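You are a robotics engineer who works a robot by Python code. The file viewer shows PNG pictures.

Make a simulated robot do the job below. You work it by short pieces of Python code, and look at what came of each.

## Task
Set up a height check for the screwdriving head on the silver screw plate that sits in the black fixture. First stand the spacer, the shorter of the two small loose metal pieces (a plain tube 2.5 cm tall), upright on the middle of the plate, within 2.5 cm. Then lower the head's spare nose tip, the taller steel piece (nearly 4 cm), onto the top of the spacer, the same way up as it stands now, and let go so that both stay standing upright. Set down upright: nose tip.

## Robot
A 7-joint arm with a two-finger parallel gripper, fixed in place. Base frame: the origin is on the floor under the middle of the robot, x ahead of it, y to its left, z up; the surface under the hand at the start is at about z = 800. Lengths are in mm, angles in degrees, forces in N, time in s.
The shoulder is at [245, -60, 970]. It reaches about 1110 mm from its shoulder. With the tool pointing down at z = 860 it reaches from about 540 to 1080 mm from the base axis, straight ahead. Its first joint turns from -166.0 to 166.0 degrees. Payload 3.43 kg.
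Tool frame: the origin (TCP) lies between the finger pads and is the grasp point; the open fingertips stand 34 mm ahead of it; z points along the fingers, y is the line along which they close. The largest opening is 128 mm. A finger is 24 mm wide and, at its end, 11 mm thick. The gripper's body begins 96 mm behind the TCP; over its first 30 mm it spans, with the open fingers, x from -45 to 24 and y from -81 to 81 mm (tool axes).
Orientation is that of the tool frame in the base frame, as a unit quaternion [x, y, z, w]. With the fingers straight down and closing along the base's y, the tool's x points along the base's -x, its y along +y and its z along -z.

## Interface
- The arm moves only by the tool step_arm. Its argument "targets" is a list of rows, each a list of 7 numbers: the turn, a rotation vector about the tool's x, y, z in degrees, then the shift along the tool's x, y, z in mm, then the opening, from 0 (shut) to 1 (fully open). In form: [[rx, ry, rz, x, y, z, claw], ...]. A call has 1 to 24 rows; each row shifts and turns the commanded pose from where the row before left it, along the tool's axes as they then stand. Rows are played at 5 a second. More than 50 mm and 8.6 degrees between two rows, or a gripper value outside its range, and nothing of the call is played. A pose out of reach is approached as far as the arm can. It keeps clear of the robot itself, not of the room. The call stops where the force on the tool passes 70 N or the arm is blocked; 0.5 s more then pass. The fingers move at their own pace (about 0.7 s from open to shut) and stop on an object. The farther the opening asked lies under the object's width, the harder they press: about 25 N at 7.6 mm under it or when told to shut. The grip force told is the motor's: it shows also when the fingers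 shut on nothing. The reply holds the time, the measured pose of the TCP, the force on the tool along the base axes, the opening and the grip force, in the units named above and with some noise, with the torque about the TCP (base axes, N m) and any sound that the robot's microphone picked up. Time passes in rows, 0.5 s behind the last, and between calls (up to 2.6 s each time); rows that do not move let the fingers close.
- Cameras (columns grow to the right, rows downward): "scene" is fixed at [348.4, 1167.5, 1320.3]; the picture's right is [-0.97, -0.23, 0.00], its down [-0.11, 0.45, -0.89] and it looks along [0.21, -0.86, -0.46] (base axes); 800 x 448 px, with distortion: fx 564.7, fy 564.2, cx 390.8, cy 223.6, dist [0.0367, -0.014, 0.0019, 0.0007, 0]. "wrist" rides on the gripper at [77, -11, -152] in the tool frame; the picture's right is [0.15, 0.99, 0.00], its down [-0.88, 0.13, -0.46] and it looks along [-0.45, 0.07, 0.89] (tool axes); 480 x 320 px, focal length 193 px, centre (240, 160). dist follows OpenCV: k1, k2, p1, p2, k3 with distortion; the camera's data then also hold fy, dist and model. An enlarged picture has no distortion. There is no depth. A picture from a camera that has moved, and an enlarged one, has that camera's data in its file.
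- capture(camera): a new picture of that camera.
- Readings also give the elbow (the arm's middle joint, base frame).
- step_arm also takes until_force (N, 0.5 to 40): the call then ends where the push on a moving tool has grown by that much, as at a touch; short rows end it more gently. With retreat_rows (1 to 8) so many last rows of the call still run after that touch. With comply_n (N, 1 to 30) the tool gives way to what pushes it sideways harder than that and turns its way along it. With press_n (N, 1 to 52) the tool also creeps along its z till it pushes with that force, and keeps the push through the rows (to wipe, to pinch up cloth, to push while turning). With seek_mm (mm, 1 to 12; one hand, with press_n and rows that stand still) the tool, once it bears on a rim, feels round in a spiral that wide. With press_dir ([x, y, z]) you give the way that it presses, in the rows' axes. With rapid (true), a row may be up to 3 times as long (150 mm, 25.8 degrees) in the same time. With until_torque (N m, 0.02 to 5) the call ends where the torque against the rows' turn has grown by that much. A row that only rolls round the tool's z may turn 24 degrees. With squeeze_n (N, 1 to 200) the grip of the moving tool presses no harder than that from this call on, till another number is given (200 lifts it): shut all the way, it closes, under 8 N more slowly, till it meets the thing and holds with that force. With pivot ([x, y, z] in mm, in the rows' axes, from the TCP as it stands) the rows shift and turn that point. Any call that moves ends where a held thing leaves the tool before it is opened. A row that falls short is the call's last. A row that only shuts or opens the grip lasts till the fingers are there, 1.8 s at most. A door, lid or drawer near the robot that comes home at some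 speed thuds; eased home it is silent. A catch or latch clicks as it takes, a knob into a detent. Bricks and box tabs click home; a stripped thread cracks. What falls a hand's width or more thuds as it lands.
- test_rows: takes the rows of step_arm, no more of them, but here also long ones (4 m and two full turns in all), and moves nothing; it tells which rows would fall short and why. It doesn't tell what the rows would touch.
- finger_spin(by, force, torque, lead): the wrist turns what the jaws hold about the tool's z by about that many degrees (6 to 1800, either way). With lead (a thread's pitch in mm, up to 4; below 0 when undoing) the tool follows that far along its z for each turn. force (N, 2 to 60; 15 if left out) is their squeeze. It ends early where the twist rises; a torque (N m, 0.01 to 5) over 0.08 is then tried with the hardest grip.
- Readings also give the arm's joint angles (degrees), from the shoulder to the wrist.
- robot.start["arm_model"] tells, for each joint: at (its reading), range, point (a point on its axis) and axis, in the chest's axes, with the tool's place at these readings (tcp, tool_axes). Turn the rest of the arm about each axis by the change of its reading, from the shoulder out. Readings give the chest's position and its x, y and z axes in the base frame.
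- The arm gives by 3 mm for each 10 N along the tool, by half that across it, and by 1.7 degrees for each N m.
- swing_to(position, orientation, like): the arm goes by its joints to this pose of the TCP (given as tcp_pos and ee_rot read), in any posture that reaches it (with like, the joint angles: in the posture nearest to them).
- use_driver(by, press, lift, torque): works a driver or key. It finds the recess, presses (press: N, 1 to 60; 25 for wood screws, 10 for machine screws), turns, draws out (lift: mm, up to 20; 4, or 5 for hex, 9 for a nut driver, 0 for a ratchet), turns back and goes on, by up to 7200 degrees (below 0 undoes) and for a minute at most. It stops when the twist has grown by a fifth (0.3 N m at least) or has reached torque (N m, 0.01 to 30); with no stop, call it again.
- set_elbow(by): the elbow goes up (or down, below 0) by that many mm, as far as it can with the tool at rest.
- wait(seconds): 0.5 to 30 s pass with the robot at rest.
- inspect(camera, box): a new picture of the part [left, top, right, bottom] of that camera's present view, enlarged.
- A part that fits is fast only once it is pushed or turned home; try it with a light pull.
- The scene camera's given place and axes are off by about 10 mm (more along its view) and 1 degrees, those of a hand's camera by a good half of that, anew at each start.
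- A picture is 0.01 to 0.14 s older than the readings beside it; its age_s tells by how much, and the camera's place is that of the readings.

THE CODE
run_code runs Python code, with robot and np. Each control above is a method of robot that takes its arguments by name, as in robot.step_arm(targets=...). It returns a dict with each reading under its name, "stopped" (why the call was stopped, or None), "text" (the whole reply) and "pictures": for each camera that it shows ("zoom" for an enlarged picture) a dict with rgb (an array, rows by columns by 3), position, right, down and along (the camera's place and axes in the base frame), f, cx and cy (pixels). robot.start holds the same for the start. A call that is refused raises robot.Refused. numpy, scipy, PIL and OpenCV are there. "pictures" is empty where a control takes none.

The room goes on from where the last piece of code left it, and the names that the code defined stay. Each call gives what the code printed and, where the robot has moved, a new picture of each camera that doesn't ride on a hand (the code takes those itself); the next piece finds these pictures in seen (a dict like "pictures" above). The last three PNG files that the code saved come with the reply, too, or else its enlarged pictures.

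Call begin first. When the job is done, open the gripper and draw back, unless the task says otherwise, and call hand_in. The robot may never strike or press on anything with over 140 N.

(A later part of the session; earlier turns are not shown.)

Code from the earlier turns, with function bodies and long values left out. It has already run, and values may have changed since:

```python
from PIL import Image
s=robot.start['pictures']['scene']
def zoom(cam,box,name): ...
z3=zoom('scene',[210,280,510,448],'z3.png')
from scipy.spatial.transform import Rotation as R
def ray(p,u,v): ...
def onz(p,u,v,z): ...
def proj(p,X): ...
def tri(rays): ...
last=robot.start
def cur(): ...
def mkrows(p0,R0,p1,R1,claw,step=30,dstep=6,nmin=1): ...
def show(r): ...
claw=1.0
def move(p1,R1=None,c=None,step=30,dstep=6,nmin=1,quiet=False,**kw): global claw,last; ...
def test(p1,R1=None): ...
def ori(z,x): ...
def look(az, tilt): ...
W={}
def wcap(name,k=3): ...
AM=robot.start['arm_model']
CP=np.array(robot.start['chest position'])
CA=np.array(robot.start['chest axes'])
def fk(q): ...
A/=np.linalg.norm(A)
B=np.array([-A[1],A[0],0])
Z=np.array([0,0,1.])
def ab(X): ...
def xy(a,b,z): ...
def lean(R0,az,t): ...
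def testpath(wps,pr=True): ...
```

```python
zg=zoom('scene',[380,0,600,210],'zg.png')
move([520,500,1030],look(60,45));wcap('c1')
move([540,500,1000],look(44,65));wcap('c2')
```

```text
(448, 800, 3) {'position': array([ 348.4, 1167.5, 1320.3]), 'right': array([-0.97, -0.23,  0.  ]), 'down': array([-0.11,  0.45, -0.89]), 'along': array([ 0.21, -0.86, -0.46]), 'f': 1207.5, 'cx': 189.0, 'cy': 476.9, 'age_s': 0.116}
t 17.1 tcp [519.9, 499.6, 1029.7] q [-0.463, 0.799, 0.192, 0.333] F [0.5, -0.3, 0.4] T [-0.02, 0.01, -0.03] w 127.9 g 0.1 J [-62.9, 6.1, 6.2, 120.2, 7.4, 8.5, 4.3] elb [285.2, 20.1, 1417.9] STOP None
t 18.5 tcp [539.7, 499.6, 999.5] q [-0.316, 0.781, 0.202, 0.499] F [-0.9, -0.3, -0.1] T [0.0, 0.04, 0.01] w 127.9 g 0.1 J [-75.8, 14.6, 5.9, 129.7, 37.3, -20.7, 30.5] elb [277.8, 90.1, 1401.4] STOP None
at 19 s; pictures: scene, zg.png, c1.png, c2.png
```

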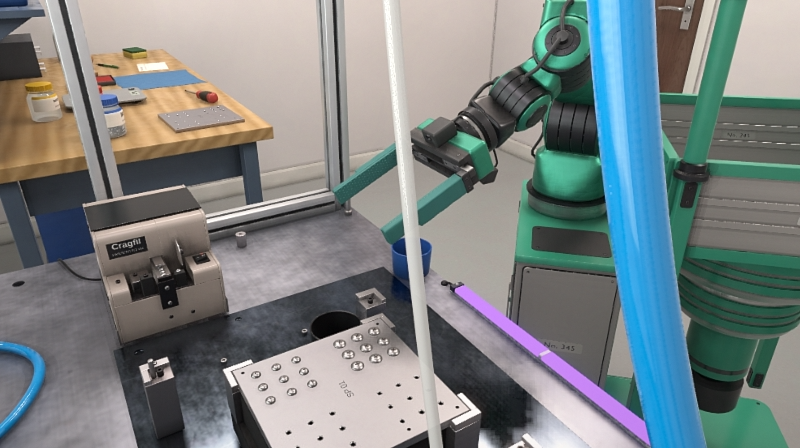

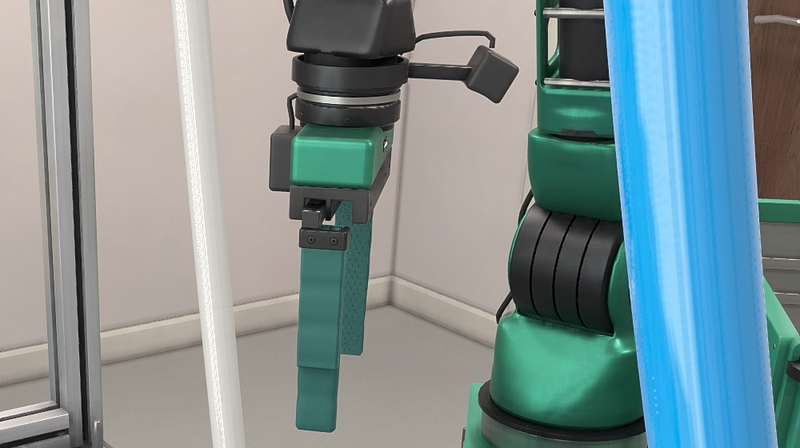

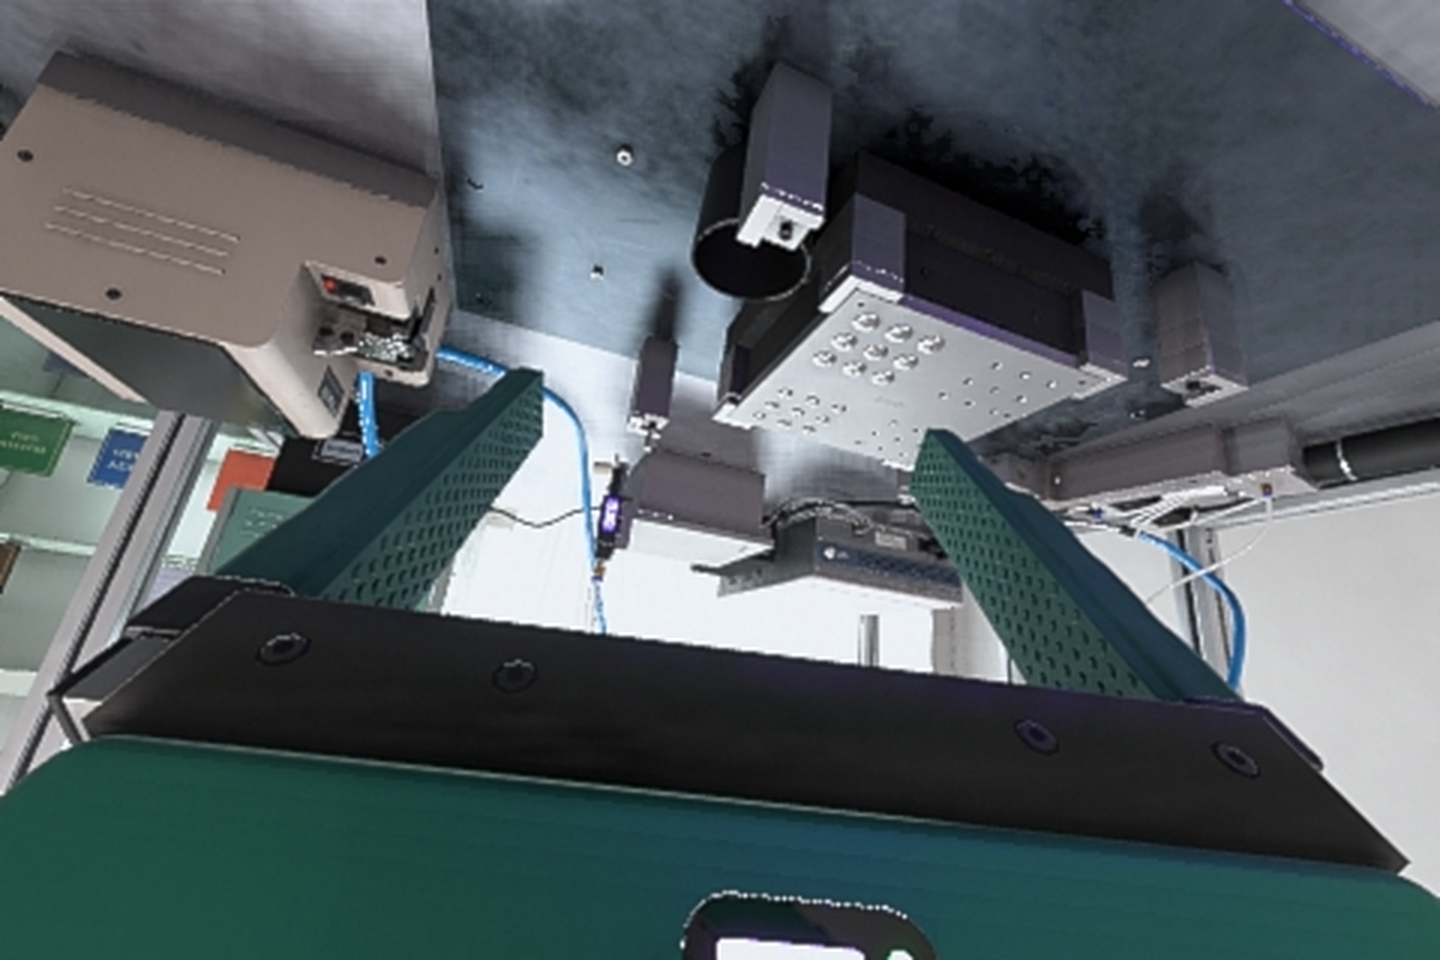

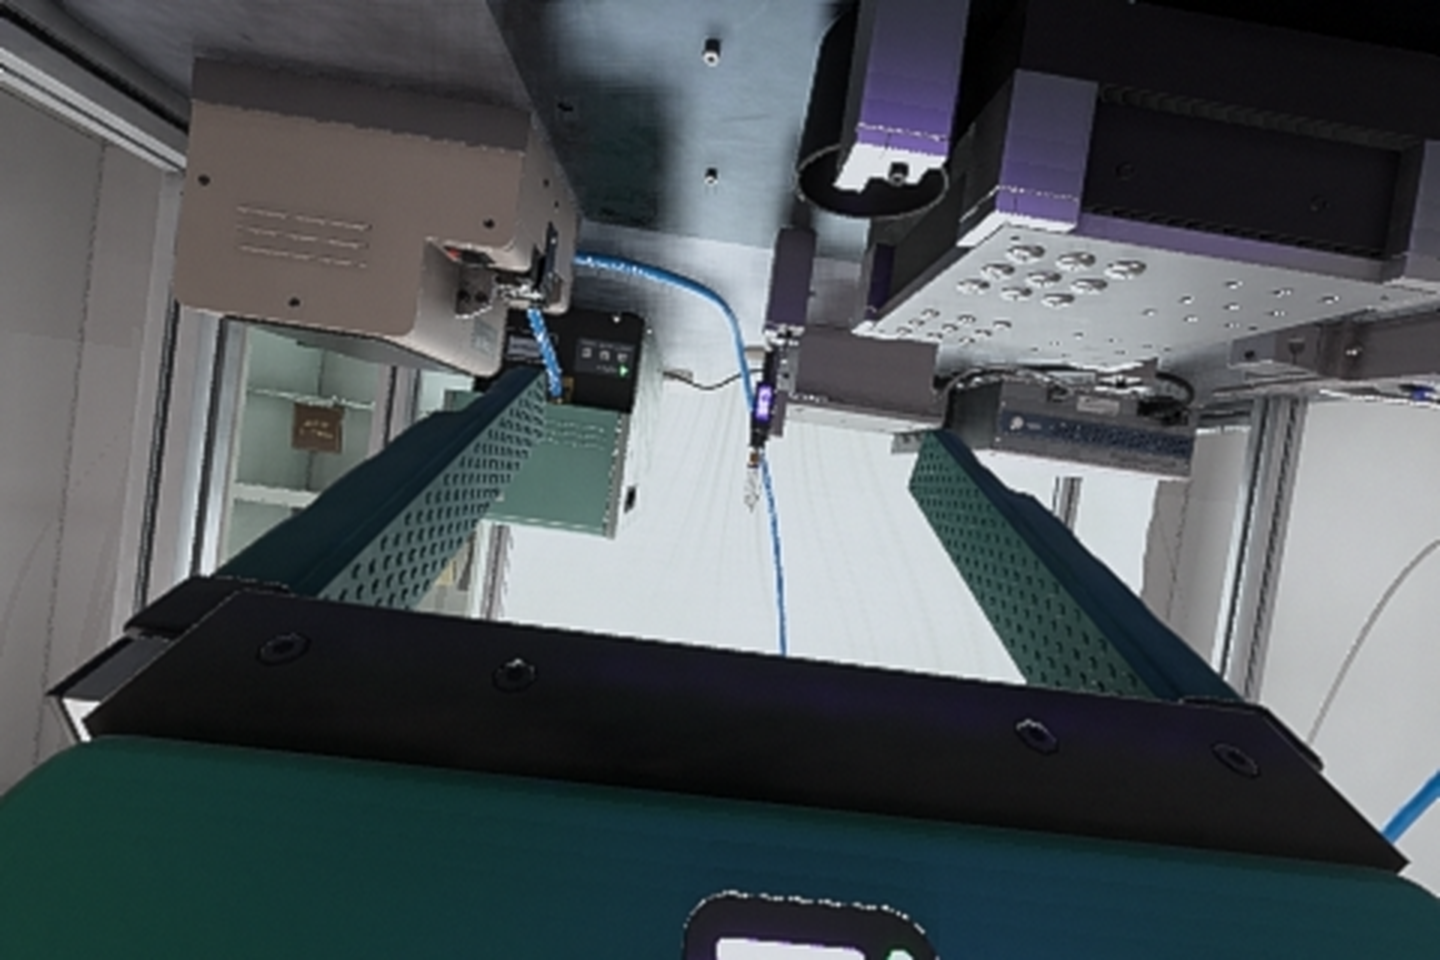

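```python
def w3(name,u,v):return ray(W[name],(u+.5)/3-.5,(v+.5)/3-.5)
def plane_hit(r,ra,rb):
    n=np.cross(ra[1],rb[1]);o,d=r;return o+d*((ra[0]-o)@n)/(d@n)
for nm,u,v in (('c1',1150,600),('c1',1230,555),('c2',1310,740),('c2',1370,610),('c2',1438,542)):
    X=plane_hit(w3(nm,u,v),ray(s,392,20),ray(s,435,440));print('white',X,ab(X))
for nm,u,v in (('c1',1238,680),('c2',1400,820),('c2',1438,780)):
    X=plane_hit(w3(nm,u,v),ray(s,622,20),ray(s,675,440));print('blue',X,ab(X))
X,e=tri([w3('c1',57,52),w3('c2',195,60)]);print('feeder back bottom',X,ab(X),e)
X,e=tri([w3('c1',113,294),w3('c2',293,302)]);print('feeder screw top',X,ab(X),e)
X,e=tri([w3('c1',25,155),w3('c2',203,180)]);print('feeder screw back',X,ab(X),e)
X,e=tri([w3('c2',178,305),ray(s,184,185)]);print('feeder top back',X,ab(X),e)
X,e=tri([w3('c1',860,304),w3('b0',1090,514),w3('a100',334,302),ray(z3,446,118)]);print('plate hole',X,ab(X),e)
move([470,600,1000],look(70,30));wcap('p1')
```

```text
white [ 189.69 1606.42  888.44] [1251.41 1024.96  888.44]
white [ 1313.27 -2493.8   1715.41] [ -785.13 -2706.89  1715.41]
white [ 370.69  999.74 1142.56] [ 960.7   462.55 1142.56]
white [ 346.38 1051.94 1042.67] [ 979.42  517.   1042.67]
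white [ 285.1  1268.    980.57] [1085.25  715.08  980.57]
blue [ 252.47 1027.74 1045.24] [ 895.01  564.74 1045.24]
blue [ 306.97 1093.12 1206.05] [ 979.63  574.   1206.05]
blue [ 293.65 1084.91 1164.22] [ 964.33  577.33 1164.22]
feeder back bottom [887.88 401.58 809.92] [ 917.95 -327.05  809.92] [0.7137033271908311, 0.7137033271909313]
feeder screw top [847.33 450.23 935.01] [ 922.52 -263.88  935.01] [0.20488688978102207, 0.20488688978124348]
feeder screw back [882.05 409.33 874.57] [ 919.14 -317.42  874.57] [0.5944120341854107, 0.5944120341851553]
feeder top back [883.05 404.9  946.68] [ 916.77 -321.3   946.68] [0.2838712407060668, 0.2838712407062924]
plate hole [503.96 617.93 891.75] [791.68  95.16 891.75] [1.4381468261215065, 7.306436114598583, 4.162046991592541, 8.75135608411405]
t 20.6 tcp [469.6, 598.9, 1000.8] q [-0.552, 0.793, 0.149, 0.211] F [0.0, 0.4, -0.5] T [-0.04, -0.01, 0.0] w 127.9 g 0.0 J [-67.9, 19.9, 7.6, 99.4, 6.2, 30.5, -0.2] elb [311.6, 121.7, 1385.9] STOP None
at 21 s; pictures: scene, p1.png
```

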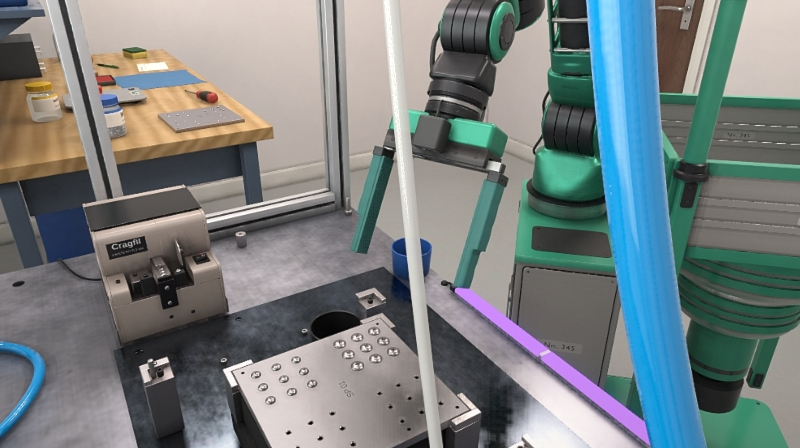

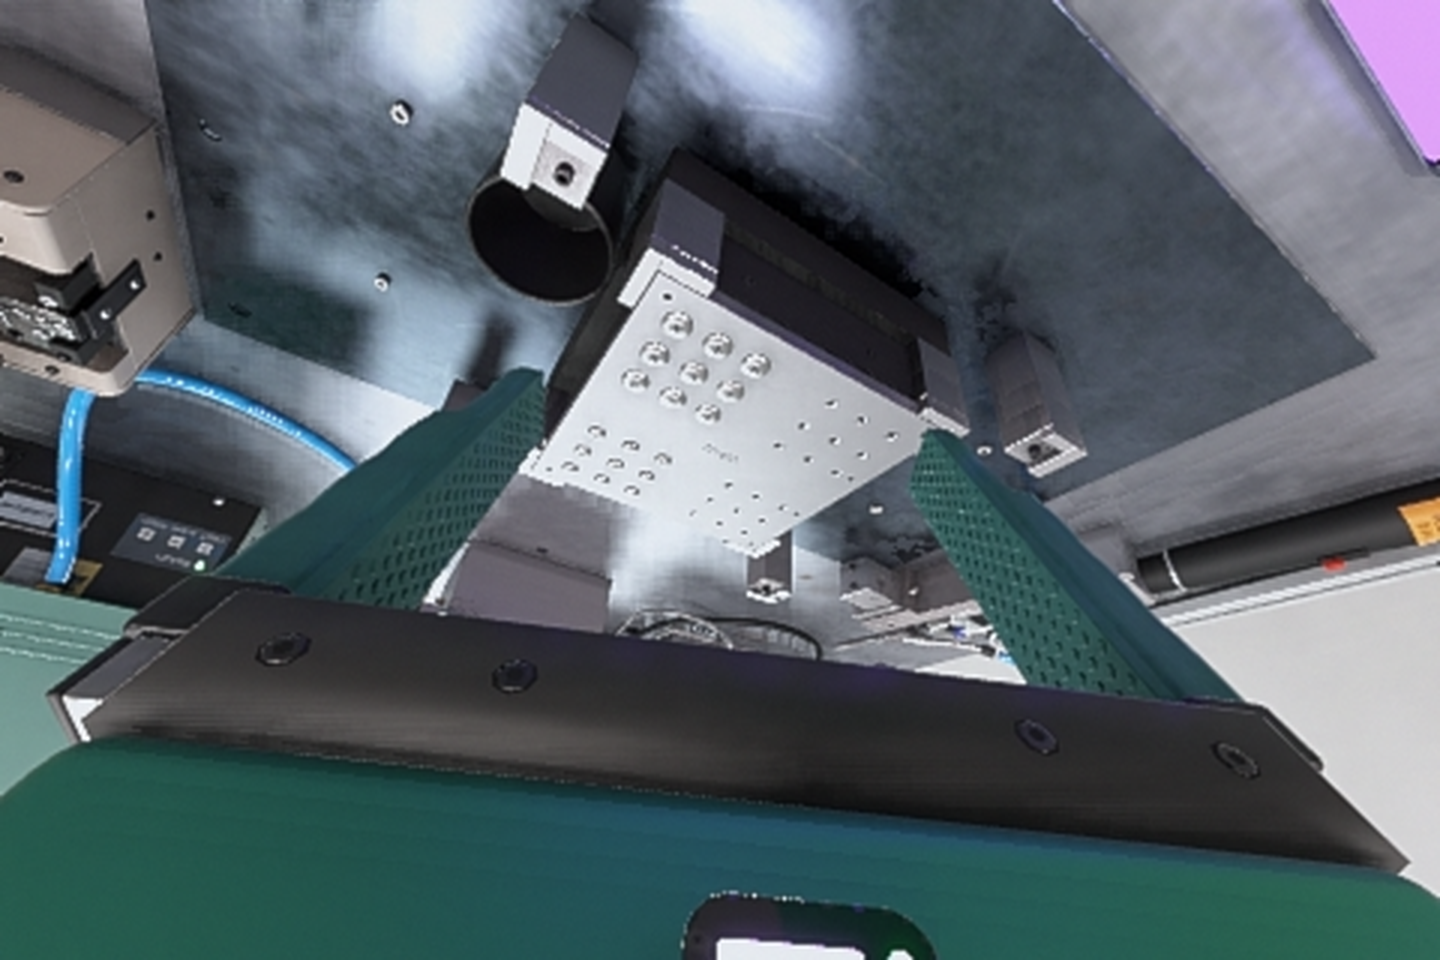

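```python
def wz(name,X,half,cam='wrist',pr=False):
    p=robot.capture(camera=cam)['pictures'][cam]
    H,Wd=p['rgb'].shape[:2]
    u,v=proj(p,X);hw=half*Wd/H
    l=int(round(np.clip(u-hw,0,Wd-2*hw)));t=int(round(np.clip(v-half,0,H-2*half)))
    q=robot.inspect(camera=cam,box=[l,t,int(l+2*hw),int(t+2*half)])['pictures']['zoom']
    q['tcp']=cur();W[name]=q
    im=Image.fromarray(q['rgb'])
    if cam=='wrist':im=im.resize((im.width*2,im.height*2),Image.LANCZOS)
    im.save(name+'.png')
    if pr:print(name,q['rgb'].shape,q['f'],q['cx'],q['cy'])
    return q
PC=np.array([503,735,890.])
wz('q1',PC,56,pr=True)
move([500,700,990],look(70,15));wz('q2',PC,64)
move([480,720,990],look(20,20));wz('q3',PC,64)
```

```text
q1 (320, 480, 3) 550.5 231.4 188.6
t 21.8 tcp [501.3, 702.4, 990.0] q [-0.572, 0.81, 0.075, 0.108] F [0.6, 1.2, 0.2] T [-0.03, 0.0, -0.01] w 127.9 g 0.1 J [-72.1, 41.0, 3.5, 61.6, 8.9, 61.8, -4.5] elb [342.7, 253.1, 1288.1] STOP None
t 24.0 tcp [478.9, 719.6, 989.8] q [-0.169, 0.97, 0.028, 0.17] F [0.2, -0.2, -0.2] T [-0.01, -0.03, 0.03] w 127.9 g 0.1 J [-86.8, 49.9, -8.1, 47.4, 37.1, 69.6, 25.8] elb [270.9, 314.2, 1233.3] STOP None
at 24 s; pictures: scene, q1.png, q2.png, q3.png
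```

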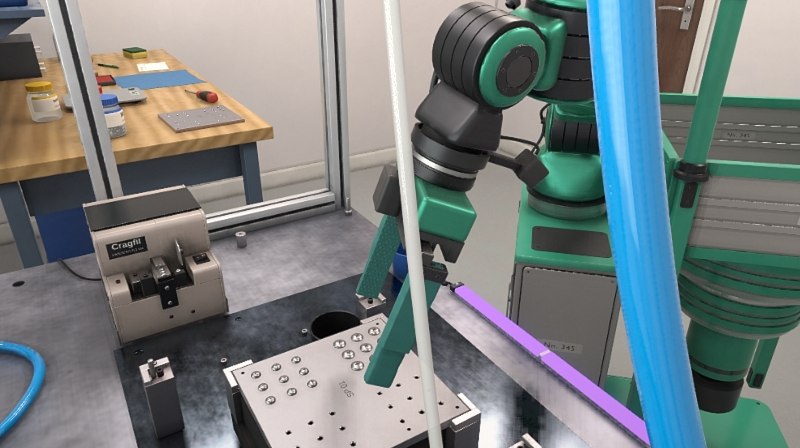

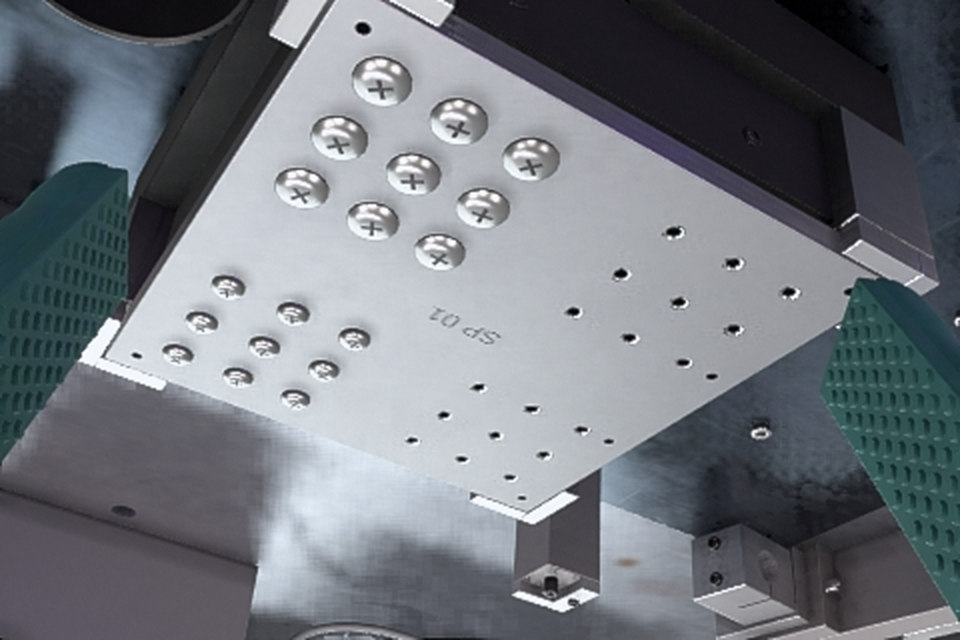

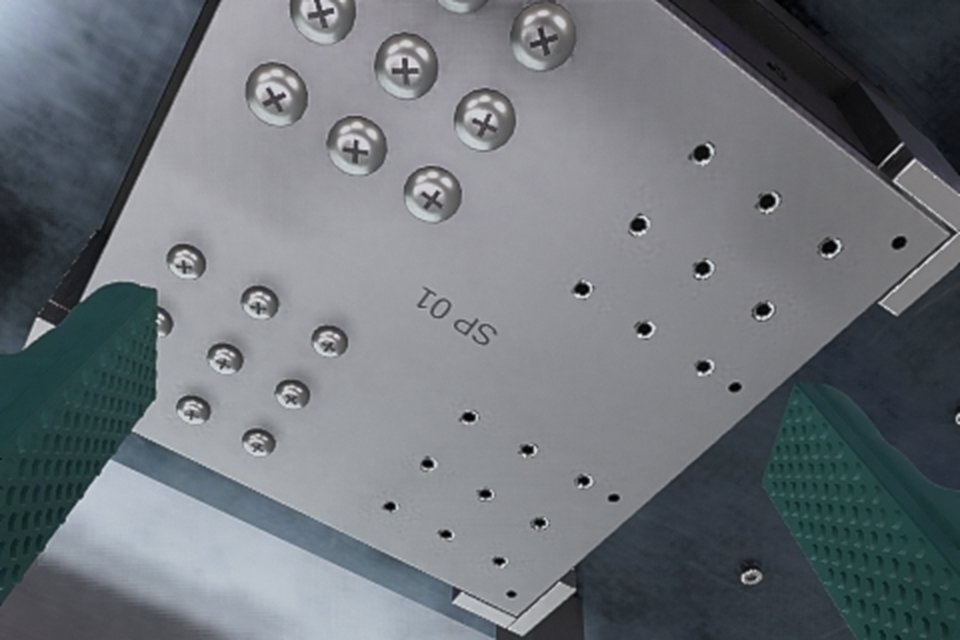

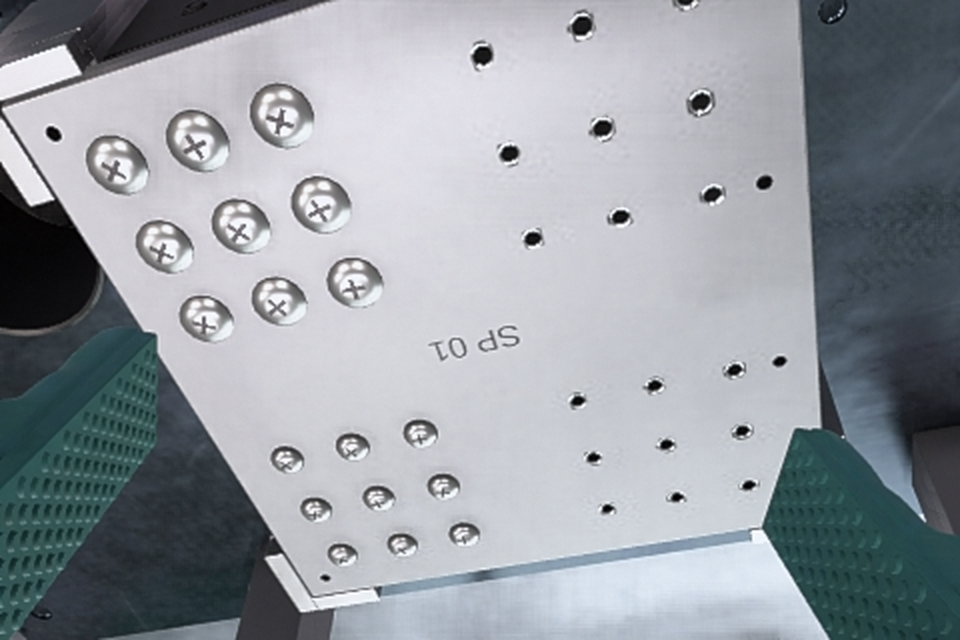

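```python
move([500,715,1000],look(-25,10));wz('q4',PC,70)
move([505,690,1000],look(70,20),quiet=True)
move([520,690,1000],look(130,20));wz('q5',PC,70)
move([490,660,1000],look(70,30));wz('q6',PC,60)
```

```text
t 26.2 tcp [498.9, 714.7, 1000.1] q [0.202, 0.975, -0.016, 0.086] F [-0.1, -0.2, -0.4] T [-0.01, 0.03, 0.0] w 127.9 g 0.1 J [-77.9, 65.4, -13.1, 12.2, 4.8, 103.7, 91.1] elb [344.6, 360.3, 1123.7] STOP None
t 33.4 tcp [521.9, 691.6, 1000.1] q [0.893, -0.415, -0.161, -0.073] F [-0.5, 0.1, -0.4] T [0.01, 0.0, 0.02] w 127.9 g 0.0 J [-58.5, 52.7, 3.2, 39.6, -59.1, 71.4, -11.3] elb [444.8, 272.1, 1212.9] STOP None
t 36.8 tcp [489.9, 659.0, 1000.4] q [-0.556, 0.789, 0.149, 0.213] F [0.1, -0.6, 0.4] T [-0.02, 0.02, -0.02] w 127.9 g 0.0 J [-91.7, 29.9, -31.1, 87.3, -18.5, 33.6, 12.4] elb [258.5, 198.0, 1344.9] STOP None
at 37 s; pictures: scene, q4.png, q5.png, q6.png
```

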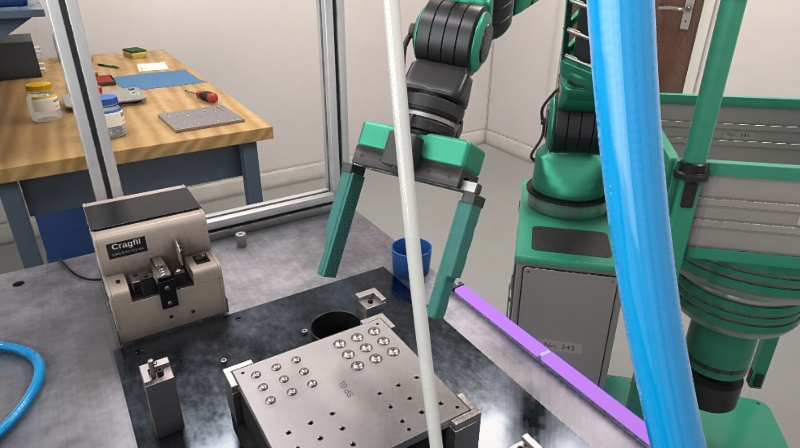

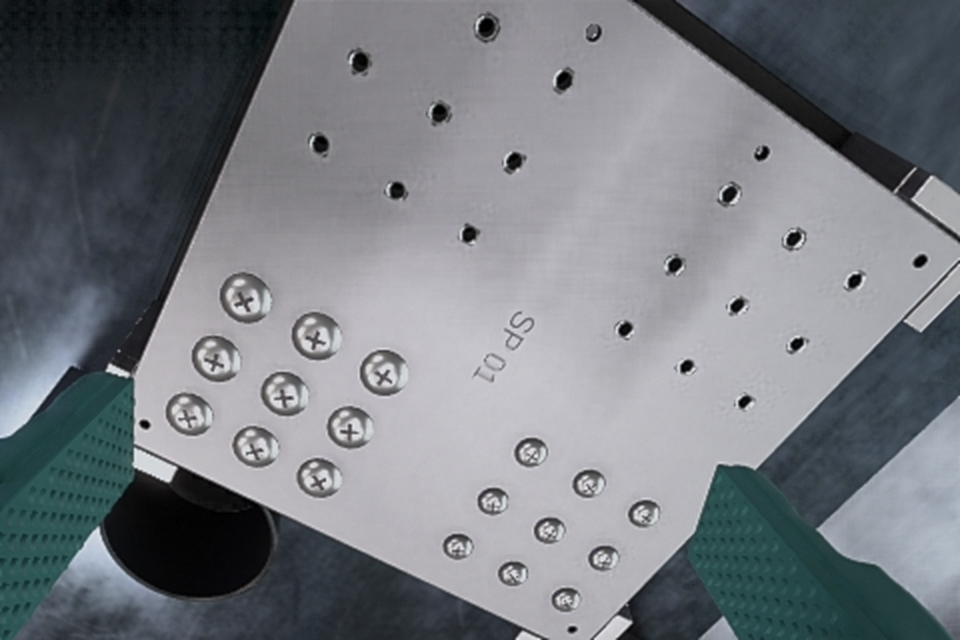

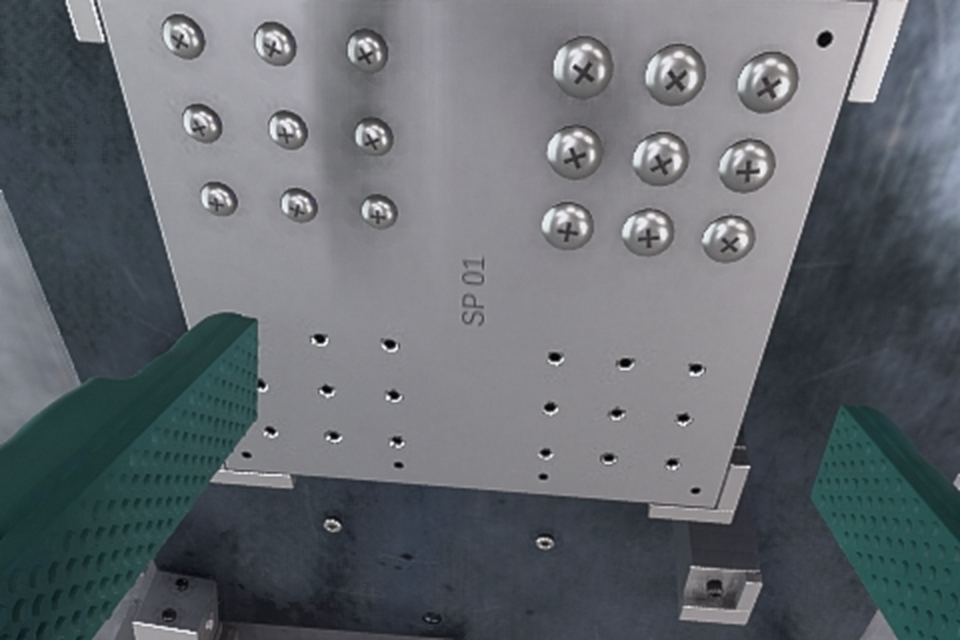

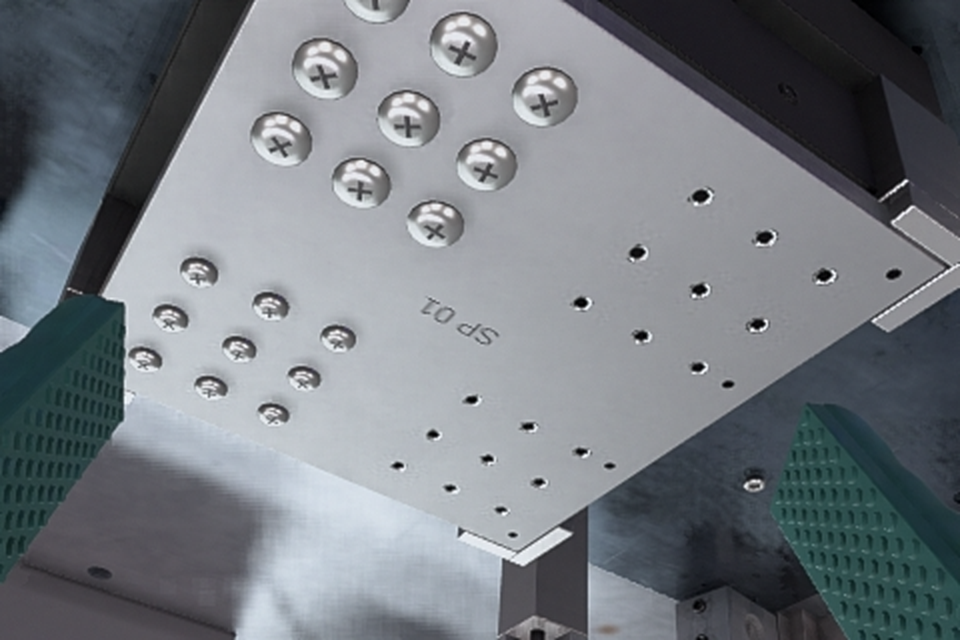

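```python
from scipy.optimize import least_squares
obs={
'H1':{'q1':(363,28),'q3':(54,133),'q4':(145,424),'q5':(825,39)},
'H2':{'q1':(136,355),'q3':(325,577),'q4':(571,629)},
'H3':{'q2':(899,242),'q5':(695,490),'q6':(894,274)},
'H4':{'q1':(521,498),'q2':(511,594),'q4':(920,261),'q5':(246,454),'q6':(513,535)},
'H5':{'q1':(711,376),'q2':(735,387),'q3':(764,182),'q5':(543,476),'q6':(728,384)},
'H6':{'q1':(609,441),'q2':(613,497),'q3':(779,361),'q5':(398,465),'q6':(609,465)},
'T11':{'q1':(674,232),'q2':(702,152),'q3':(482,55),'q4':(320,144),'q5':(696,369),'q6':(701,196)},
'T31':{'q1':(574,312),'q2':(582,289),'q3':(532,238),'q4':(469,234),'q5':(555,357),'q6':(582,302)},
'U11':{'q1':(478,387),'q2':(469,417),'q3':(577,401),'q4':(625,329),'q5':(390,344),'q6':(472,400)},
'U31':{'q1':(412,440),'q2':(390,507),'q3':(607,509),'q4':(744,402),'q6':(398,466)},
}
def darkc(img,u,v,r=4):
    g=img.astype(float).mean(2);u0,v0=int(round(u)),int(round(v))
    pa=g[max(v0-r,0):v0+r+1,max(u0-r,0):u0+r+1]
    th=(pa.min()+np.median(g[max(v0-8,0):v0+9,max(u0-8,0):u0+9]))/2
    w=np.clip(th-pa,0,None);yy,xx=np.mgrid[max(v0-r,0):max(v0-r,0)+pa.shape[0],max(u0-r,0):max(u0-r,0)+pa.shape[1]]
    return (w*xx).sum()/w.sum(),(w*yy).sum()/w.sum()
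OB=[(k,n,darkc(W[n]['rgb'],u/2-.25,v/2-.25)) for k,d in obs.items() for n,(u,v) in d.items()]
def corr(p,dl):
    Rc=np.array([p['right'],p['down'],p['along']]).T
    U,_,Vt=np.linalg.svd(Rc);Rc=U@Vt
    q=dict(p);q['position']=np.array(p['position'])+Rc@dl[:3]
    R2=Rc@R.from_rotvec(np.radians(dl[3:6])).as_matrix()
    q['right'],q['down'],q['along']=R2.T
    q['cx']=p['cx']-0.5;q['cy']=p['cy']-0.5
    return q
keys=list(obs)
X0=np.array([tri([ray(W[n],*uv) for kk,n,uv in OB if kk==k])[0] for k in keys])
def res(x):
    dl=x[:6];X=x[6:].reshape(-1,3);r=[]
    for k,n,uv in OB:
        q=corr(W[n],dl);P=X[keys.index(k)]
        r+=list((proj(q,P)-uv)/q['f']*np.linalg.norm(P-q['position'])/0.4)
    return np.r_[r,dl[:3]/6,dl[3:]/0.6]
sol=least_squares(res,np.r_[np.zeros(6),X0.ravel()])
DL=sol.x[:6];XP=dict(zip(keys,sol.x[6:].reshape(-1,3)))
print(DL,np.sqrt(np.diag(np.linalg.inv(sol.jac.T@sol.jac)))[:9]);print('rms mm',np.sqrt(np.mean(sol.fun[:-6]**2))*0.4,np.sqrt(np.mean(res(np.r_[np.zeros(6),X0.ravel()])[:-6]**2))*.4)
for k in keys:print(k,XP[k],ab(XP[k]))
PC=np.mean([XP[k] for k in('H1','H2','H3','H4')],0);print('centre',PC)
rr=sol.fun[:-6].reshape(-1,2)*.4
for n in ('q1','q2','q3','q4','q5','q6'):print(n,np.mean([r for r,o in zip(rr,OB) if o[1]==n],0))
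```

```text
[-3.08  8.35  2.86  1.11 -0.48 -0.58] [0.49 0.96 1.51 0.13 0.1  0.14 0.29 0.5  0.86]
rms mm 0.3960784039523019 2.6217912540656574
H1 [512.   618.97 894.1 ] [798.19  90.33 894.1 ]
H2 [629.53 736.99 893.08] [964.72  93.74 893.08]
H3 [400.25 730.85 893.72] [795.37 248.44 893.72]
H4 [517.33 848.82 893.21] [961.54 252.12 893.21]
H5 [440.36 770.38 893.25] [851.69 249.06 893.25]
H6 [478.09 808.03 893.29] [904.98 249.98 893.29]
T11 [447.64 698.91 893.24] [807.33 192.55 893.24]
T31 [479.83 731.15 893.27] [852.88 193.42 893.27]
U11 [517.56 768.98 893.19] [906.3  194.47 893.19]
U31 [550.07 801.58 892.52] [952.33 195.39 892.52]
centre [514.78 733.91 893.53]
q1 [-0.01 -0.12]
q2 [ 0.76 -0.26]
q3 [-0.08  0.56]
q4 [-0.16  0.04]
q5 [-0.42  0.07]
q6 [-0.11 -0.26]
at 37 s; pictures: none, as the robot has not moved
```

```python
A=np.array([np.cos(np.radians(45.1)),np.sin(np.radians(45.1)),0]);B=np.array([-A[1],A[0],0])
SP=np.array([832,337,812.]);NO=np.array([679,163,820.])
move([600,470,1000],look(30,25),quiet=True)
move([710,340,950],look(0,30));wcap('d1');wz('s1',SP,27);wz('n1',NO,27)
```

```text
t 40.6 tcp [711.5, 340.7, 950.1] q [0.0, 0.966, 0.004, 0.259] F [-0.8, 0.1, 0.0] T [0.01, -0.03, 0.02] w 127.9 g 0.1 J [-87.9, 22.3, -44.0, 111.7, 8.5, 30.3, 43.4] elb [280.1, 137.9, 1379.8] STOP None
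at 41 s; pictures: scene, d1.png, s1.png, n1.png
```

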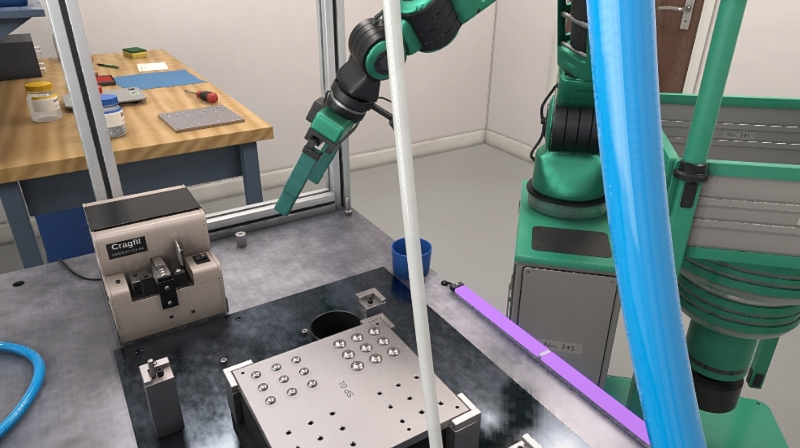

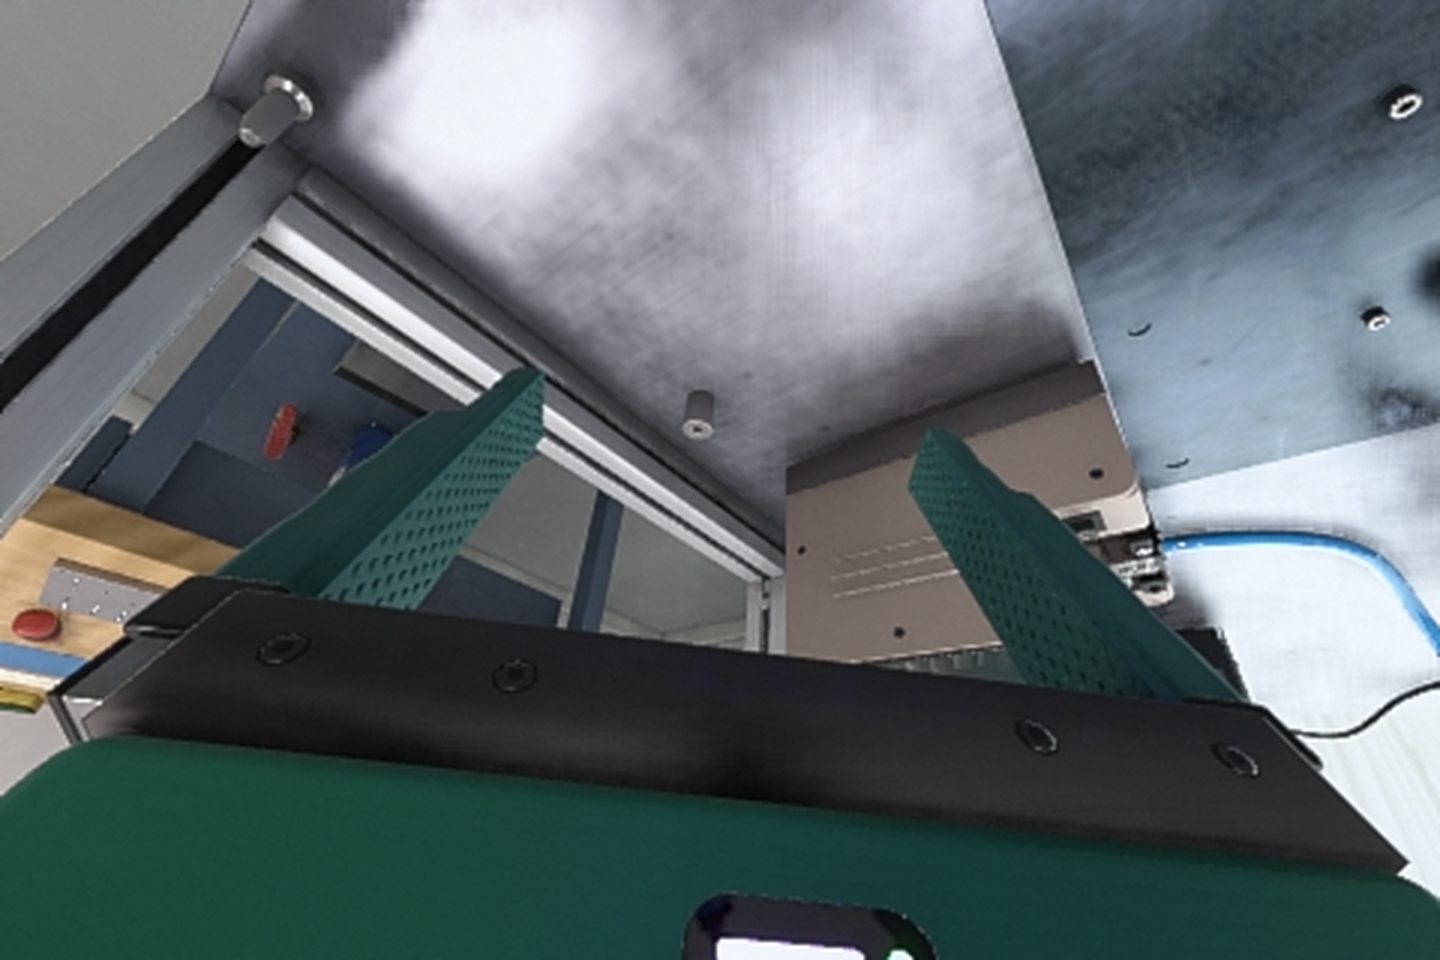

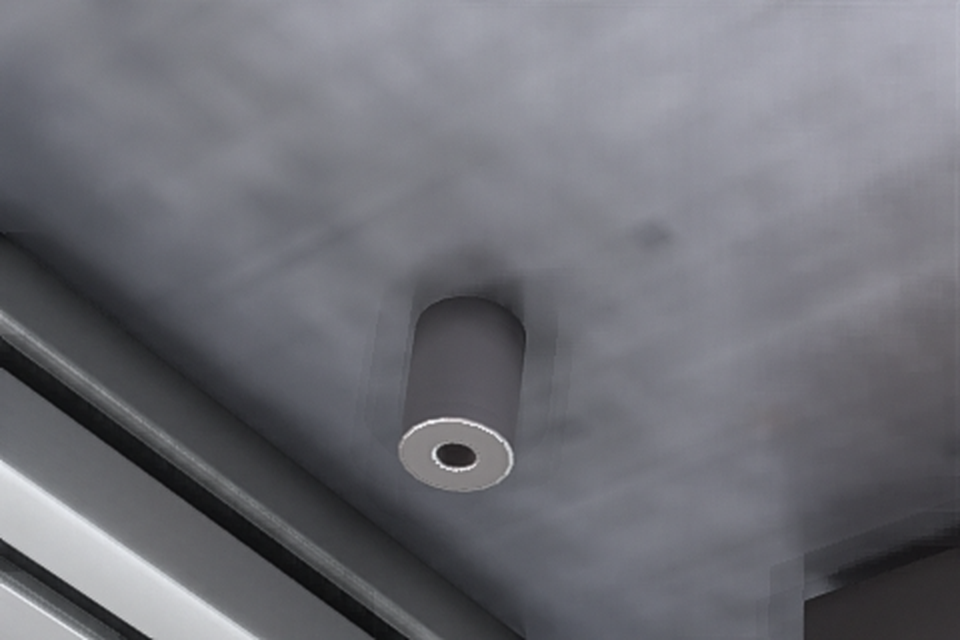

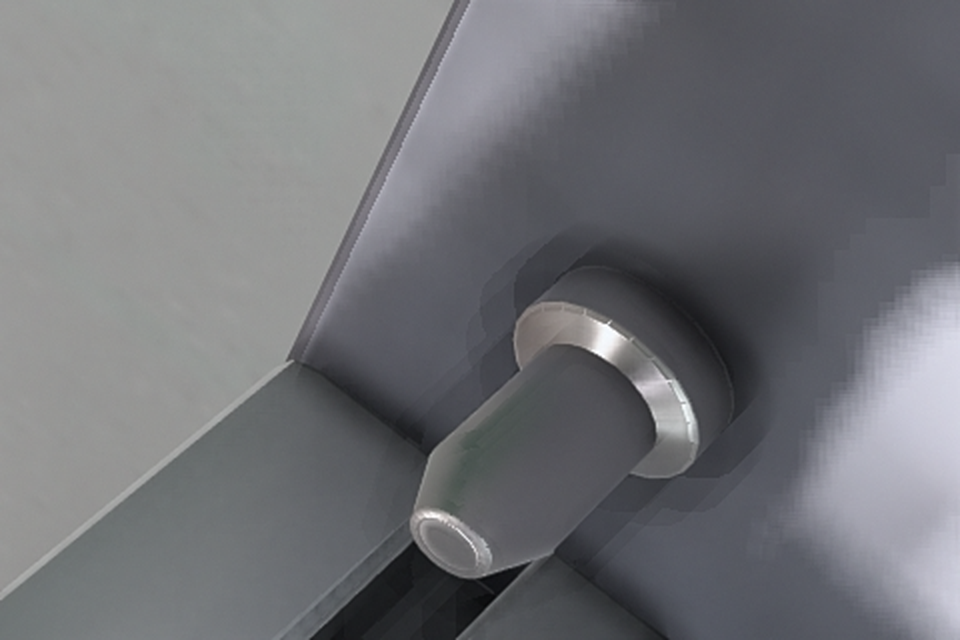

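```python
move([760,385,920],look(-35,15));wz('s2',SP,27);wcap('d2')
move([650,240,920],look(-35,15));wz('n2',NO,40);wz('s3',SP,27)
```

```text
t 42.5 tcp [758.7, 383.6, 919.2] q [0.3, 0.945, -0.042, 0.126] F [0.6, 0.0, -0.3] T [0.01, 0.03, 0.0] w 127.9 g 0.0 J [-66.6, 35.8, -29.9, 85.9, -2.8, 58.3, 79.9] elb [382.4, 201.4, 1317.1] STOP None
t 45.1 tcp [651.6, 241.2, 921.2] q [0.298, 0.945, -0.038, 0.126] F [0.2, 0.8, -0.8] T [0.03, 0.0, 0.01] w 127.9 g 0.0 J [-77.7, 16.2, -36.2, 117.6, 8.2, 45.1, 71.9] elb [304.0, 89.5, 1397.7] STOP None
at 45 s; pictures: scene, d2.png, n2.png, s3.png
```

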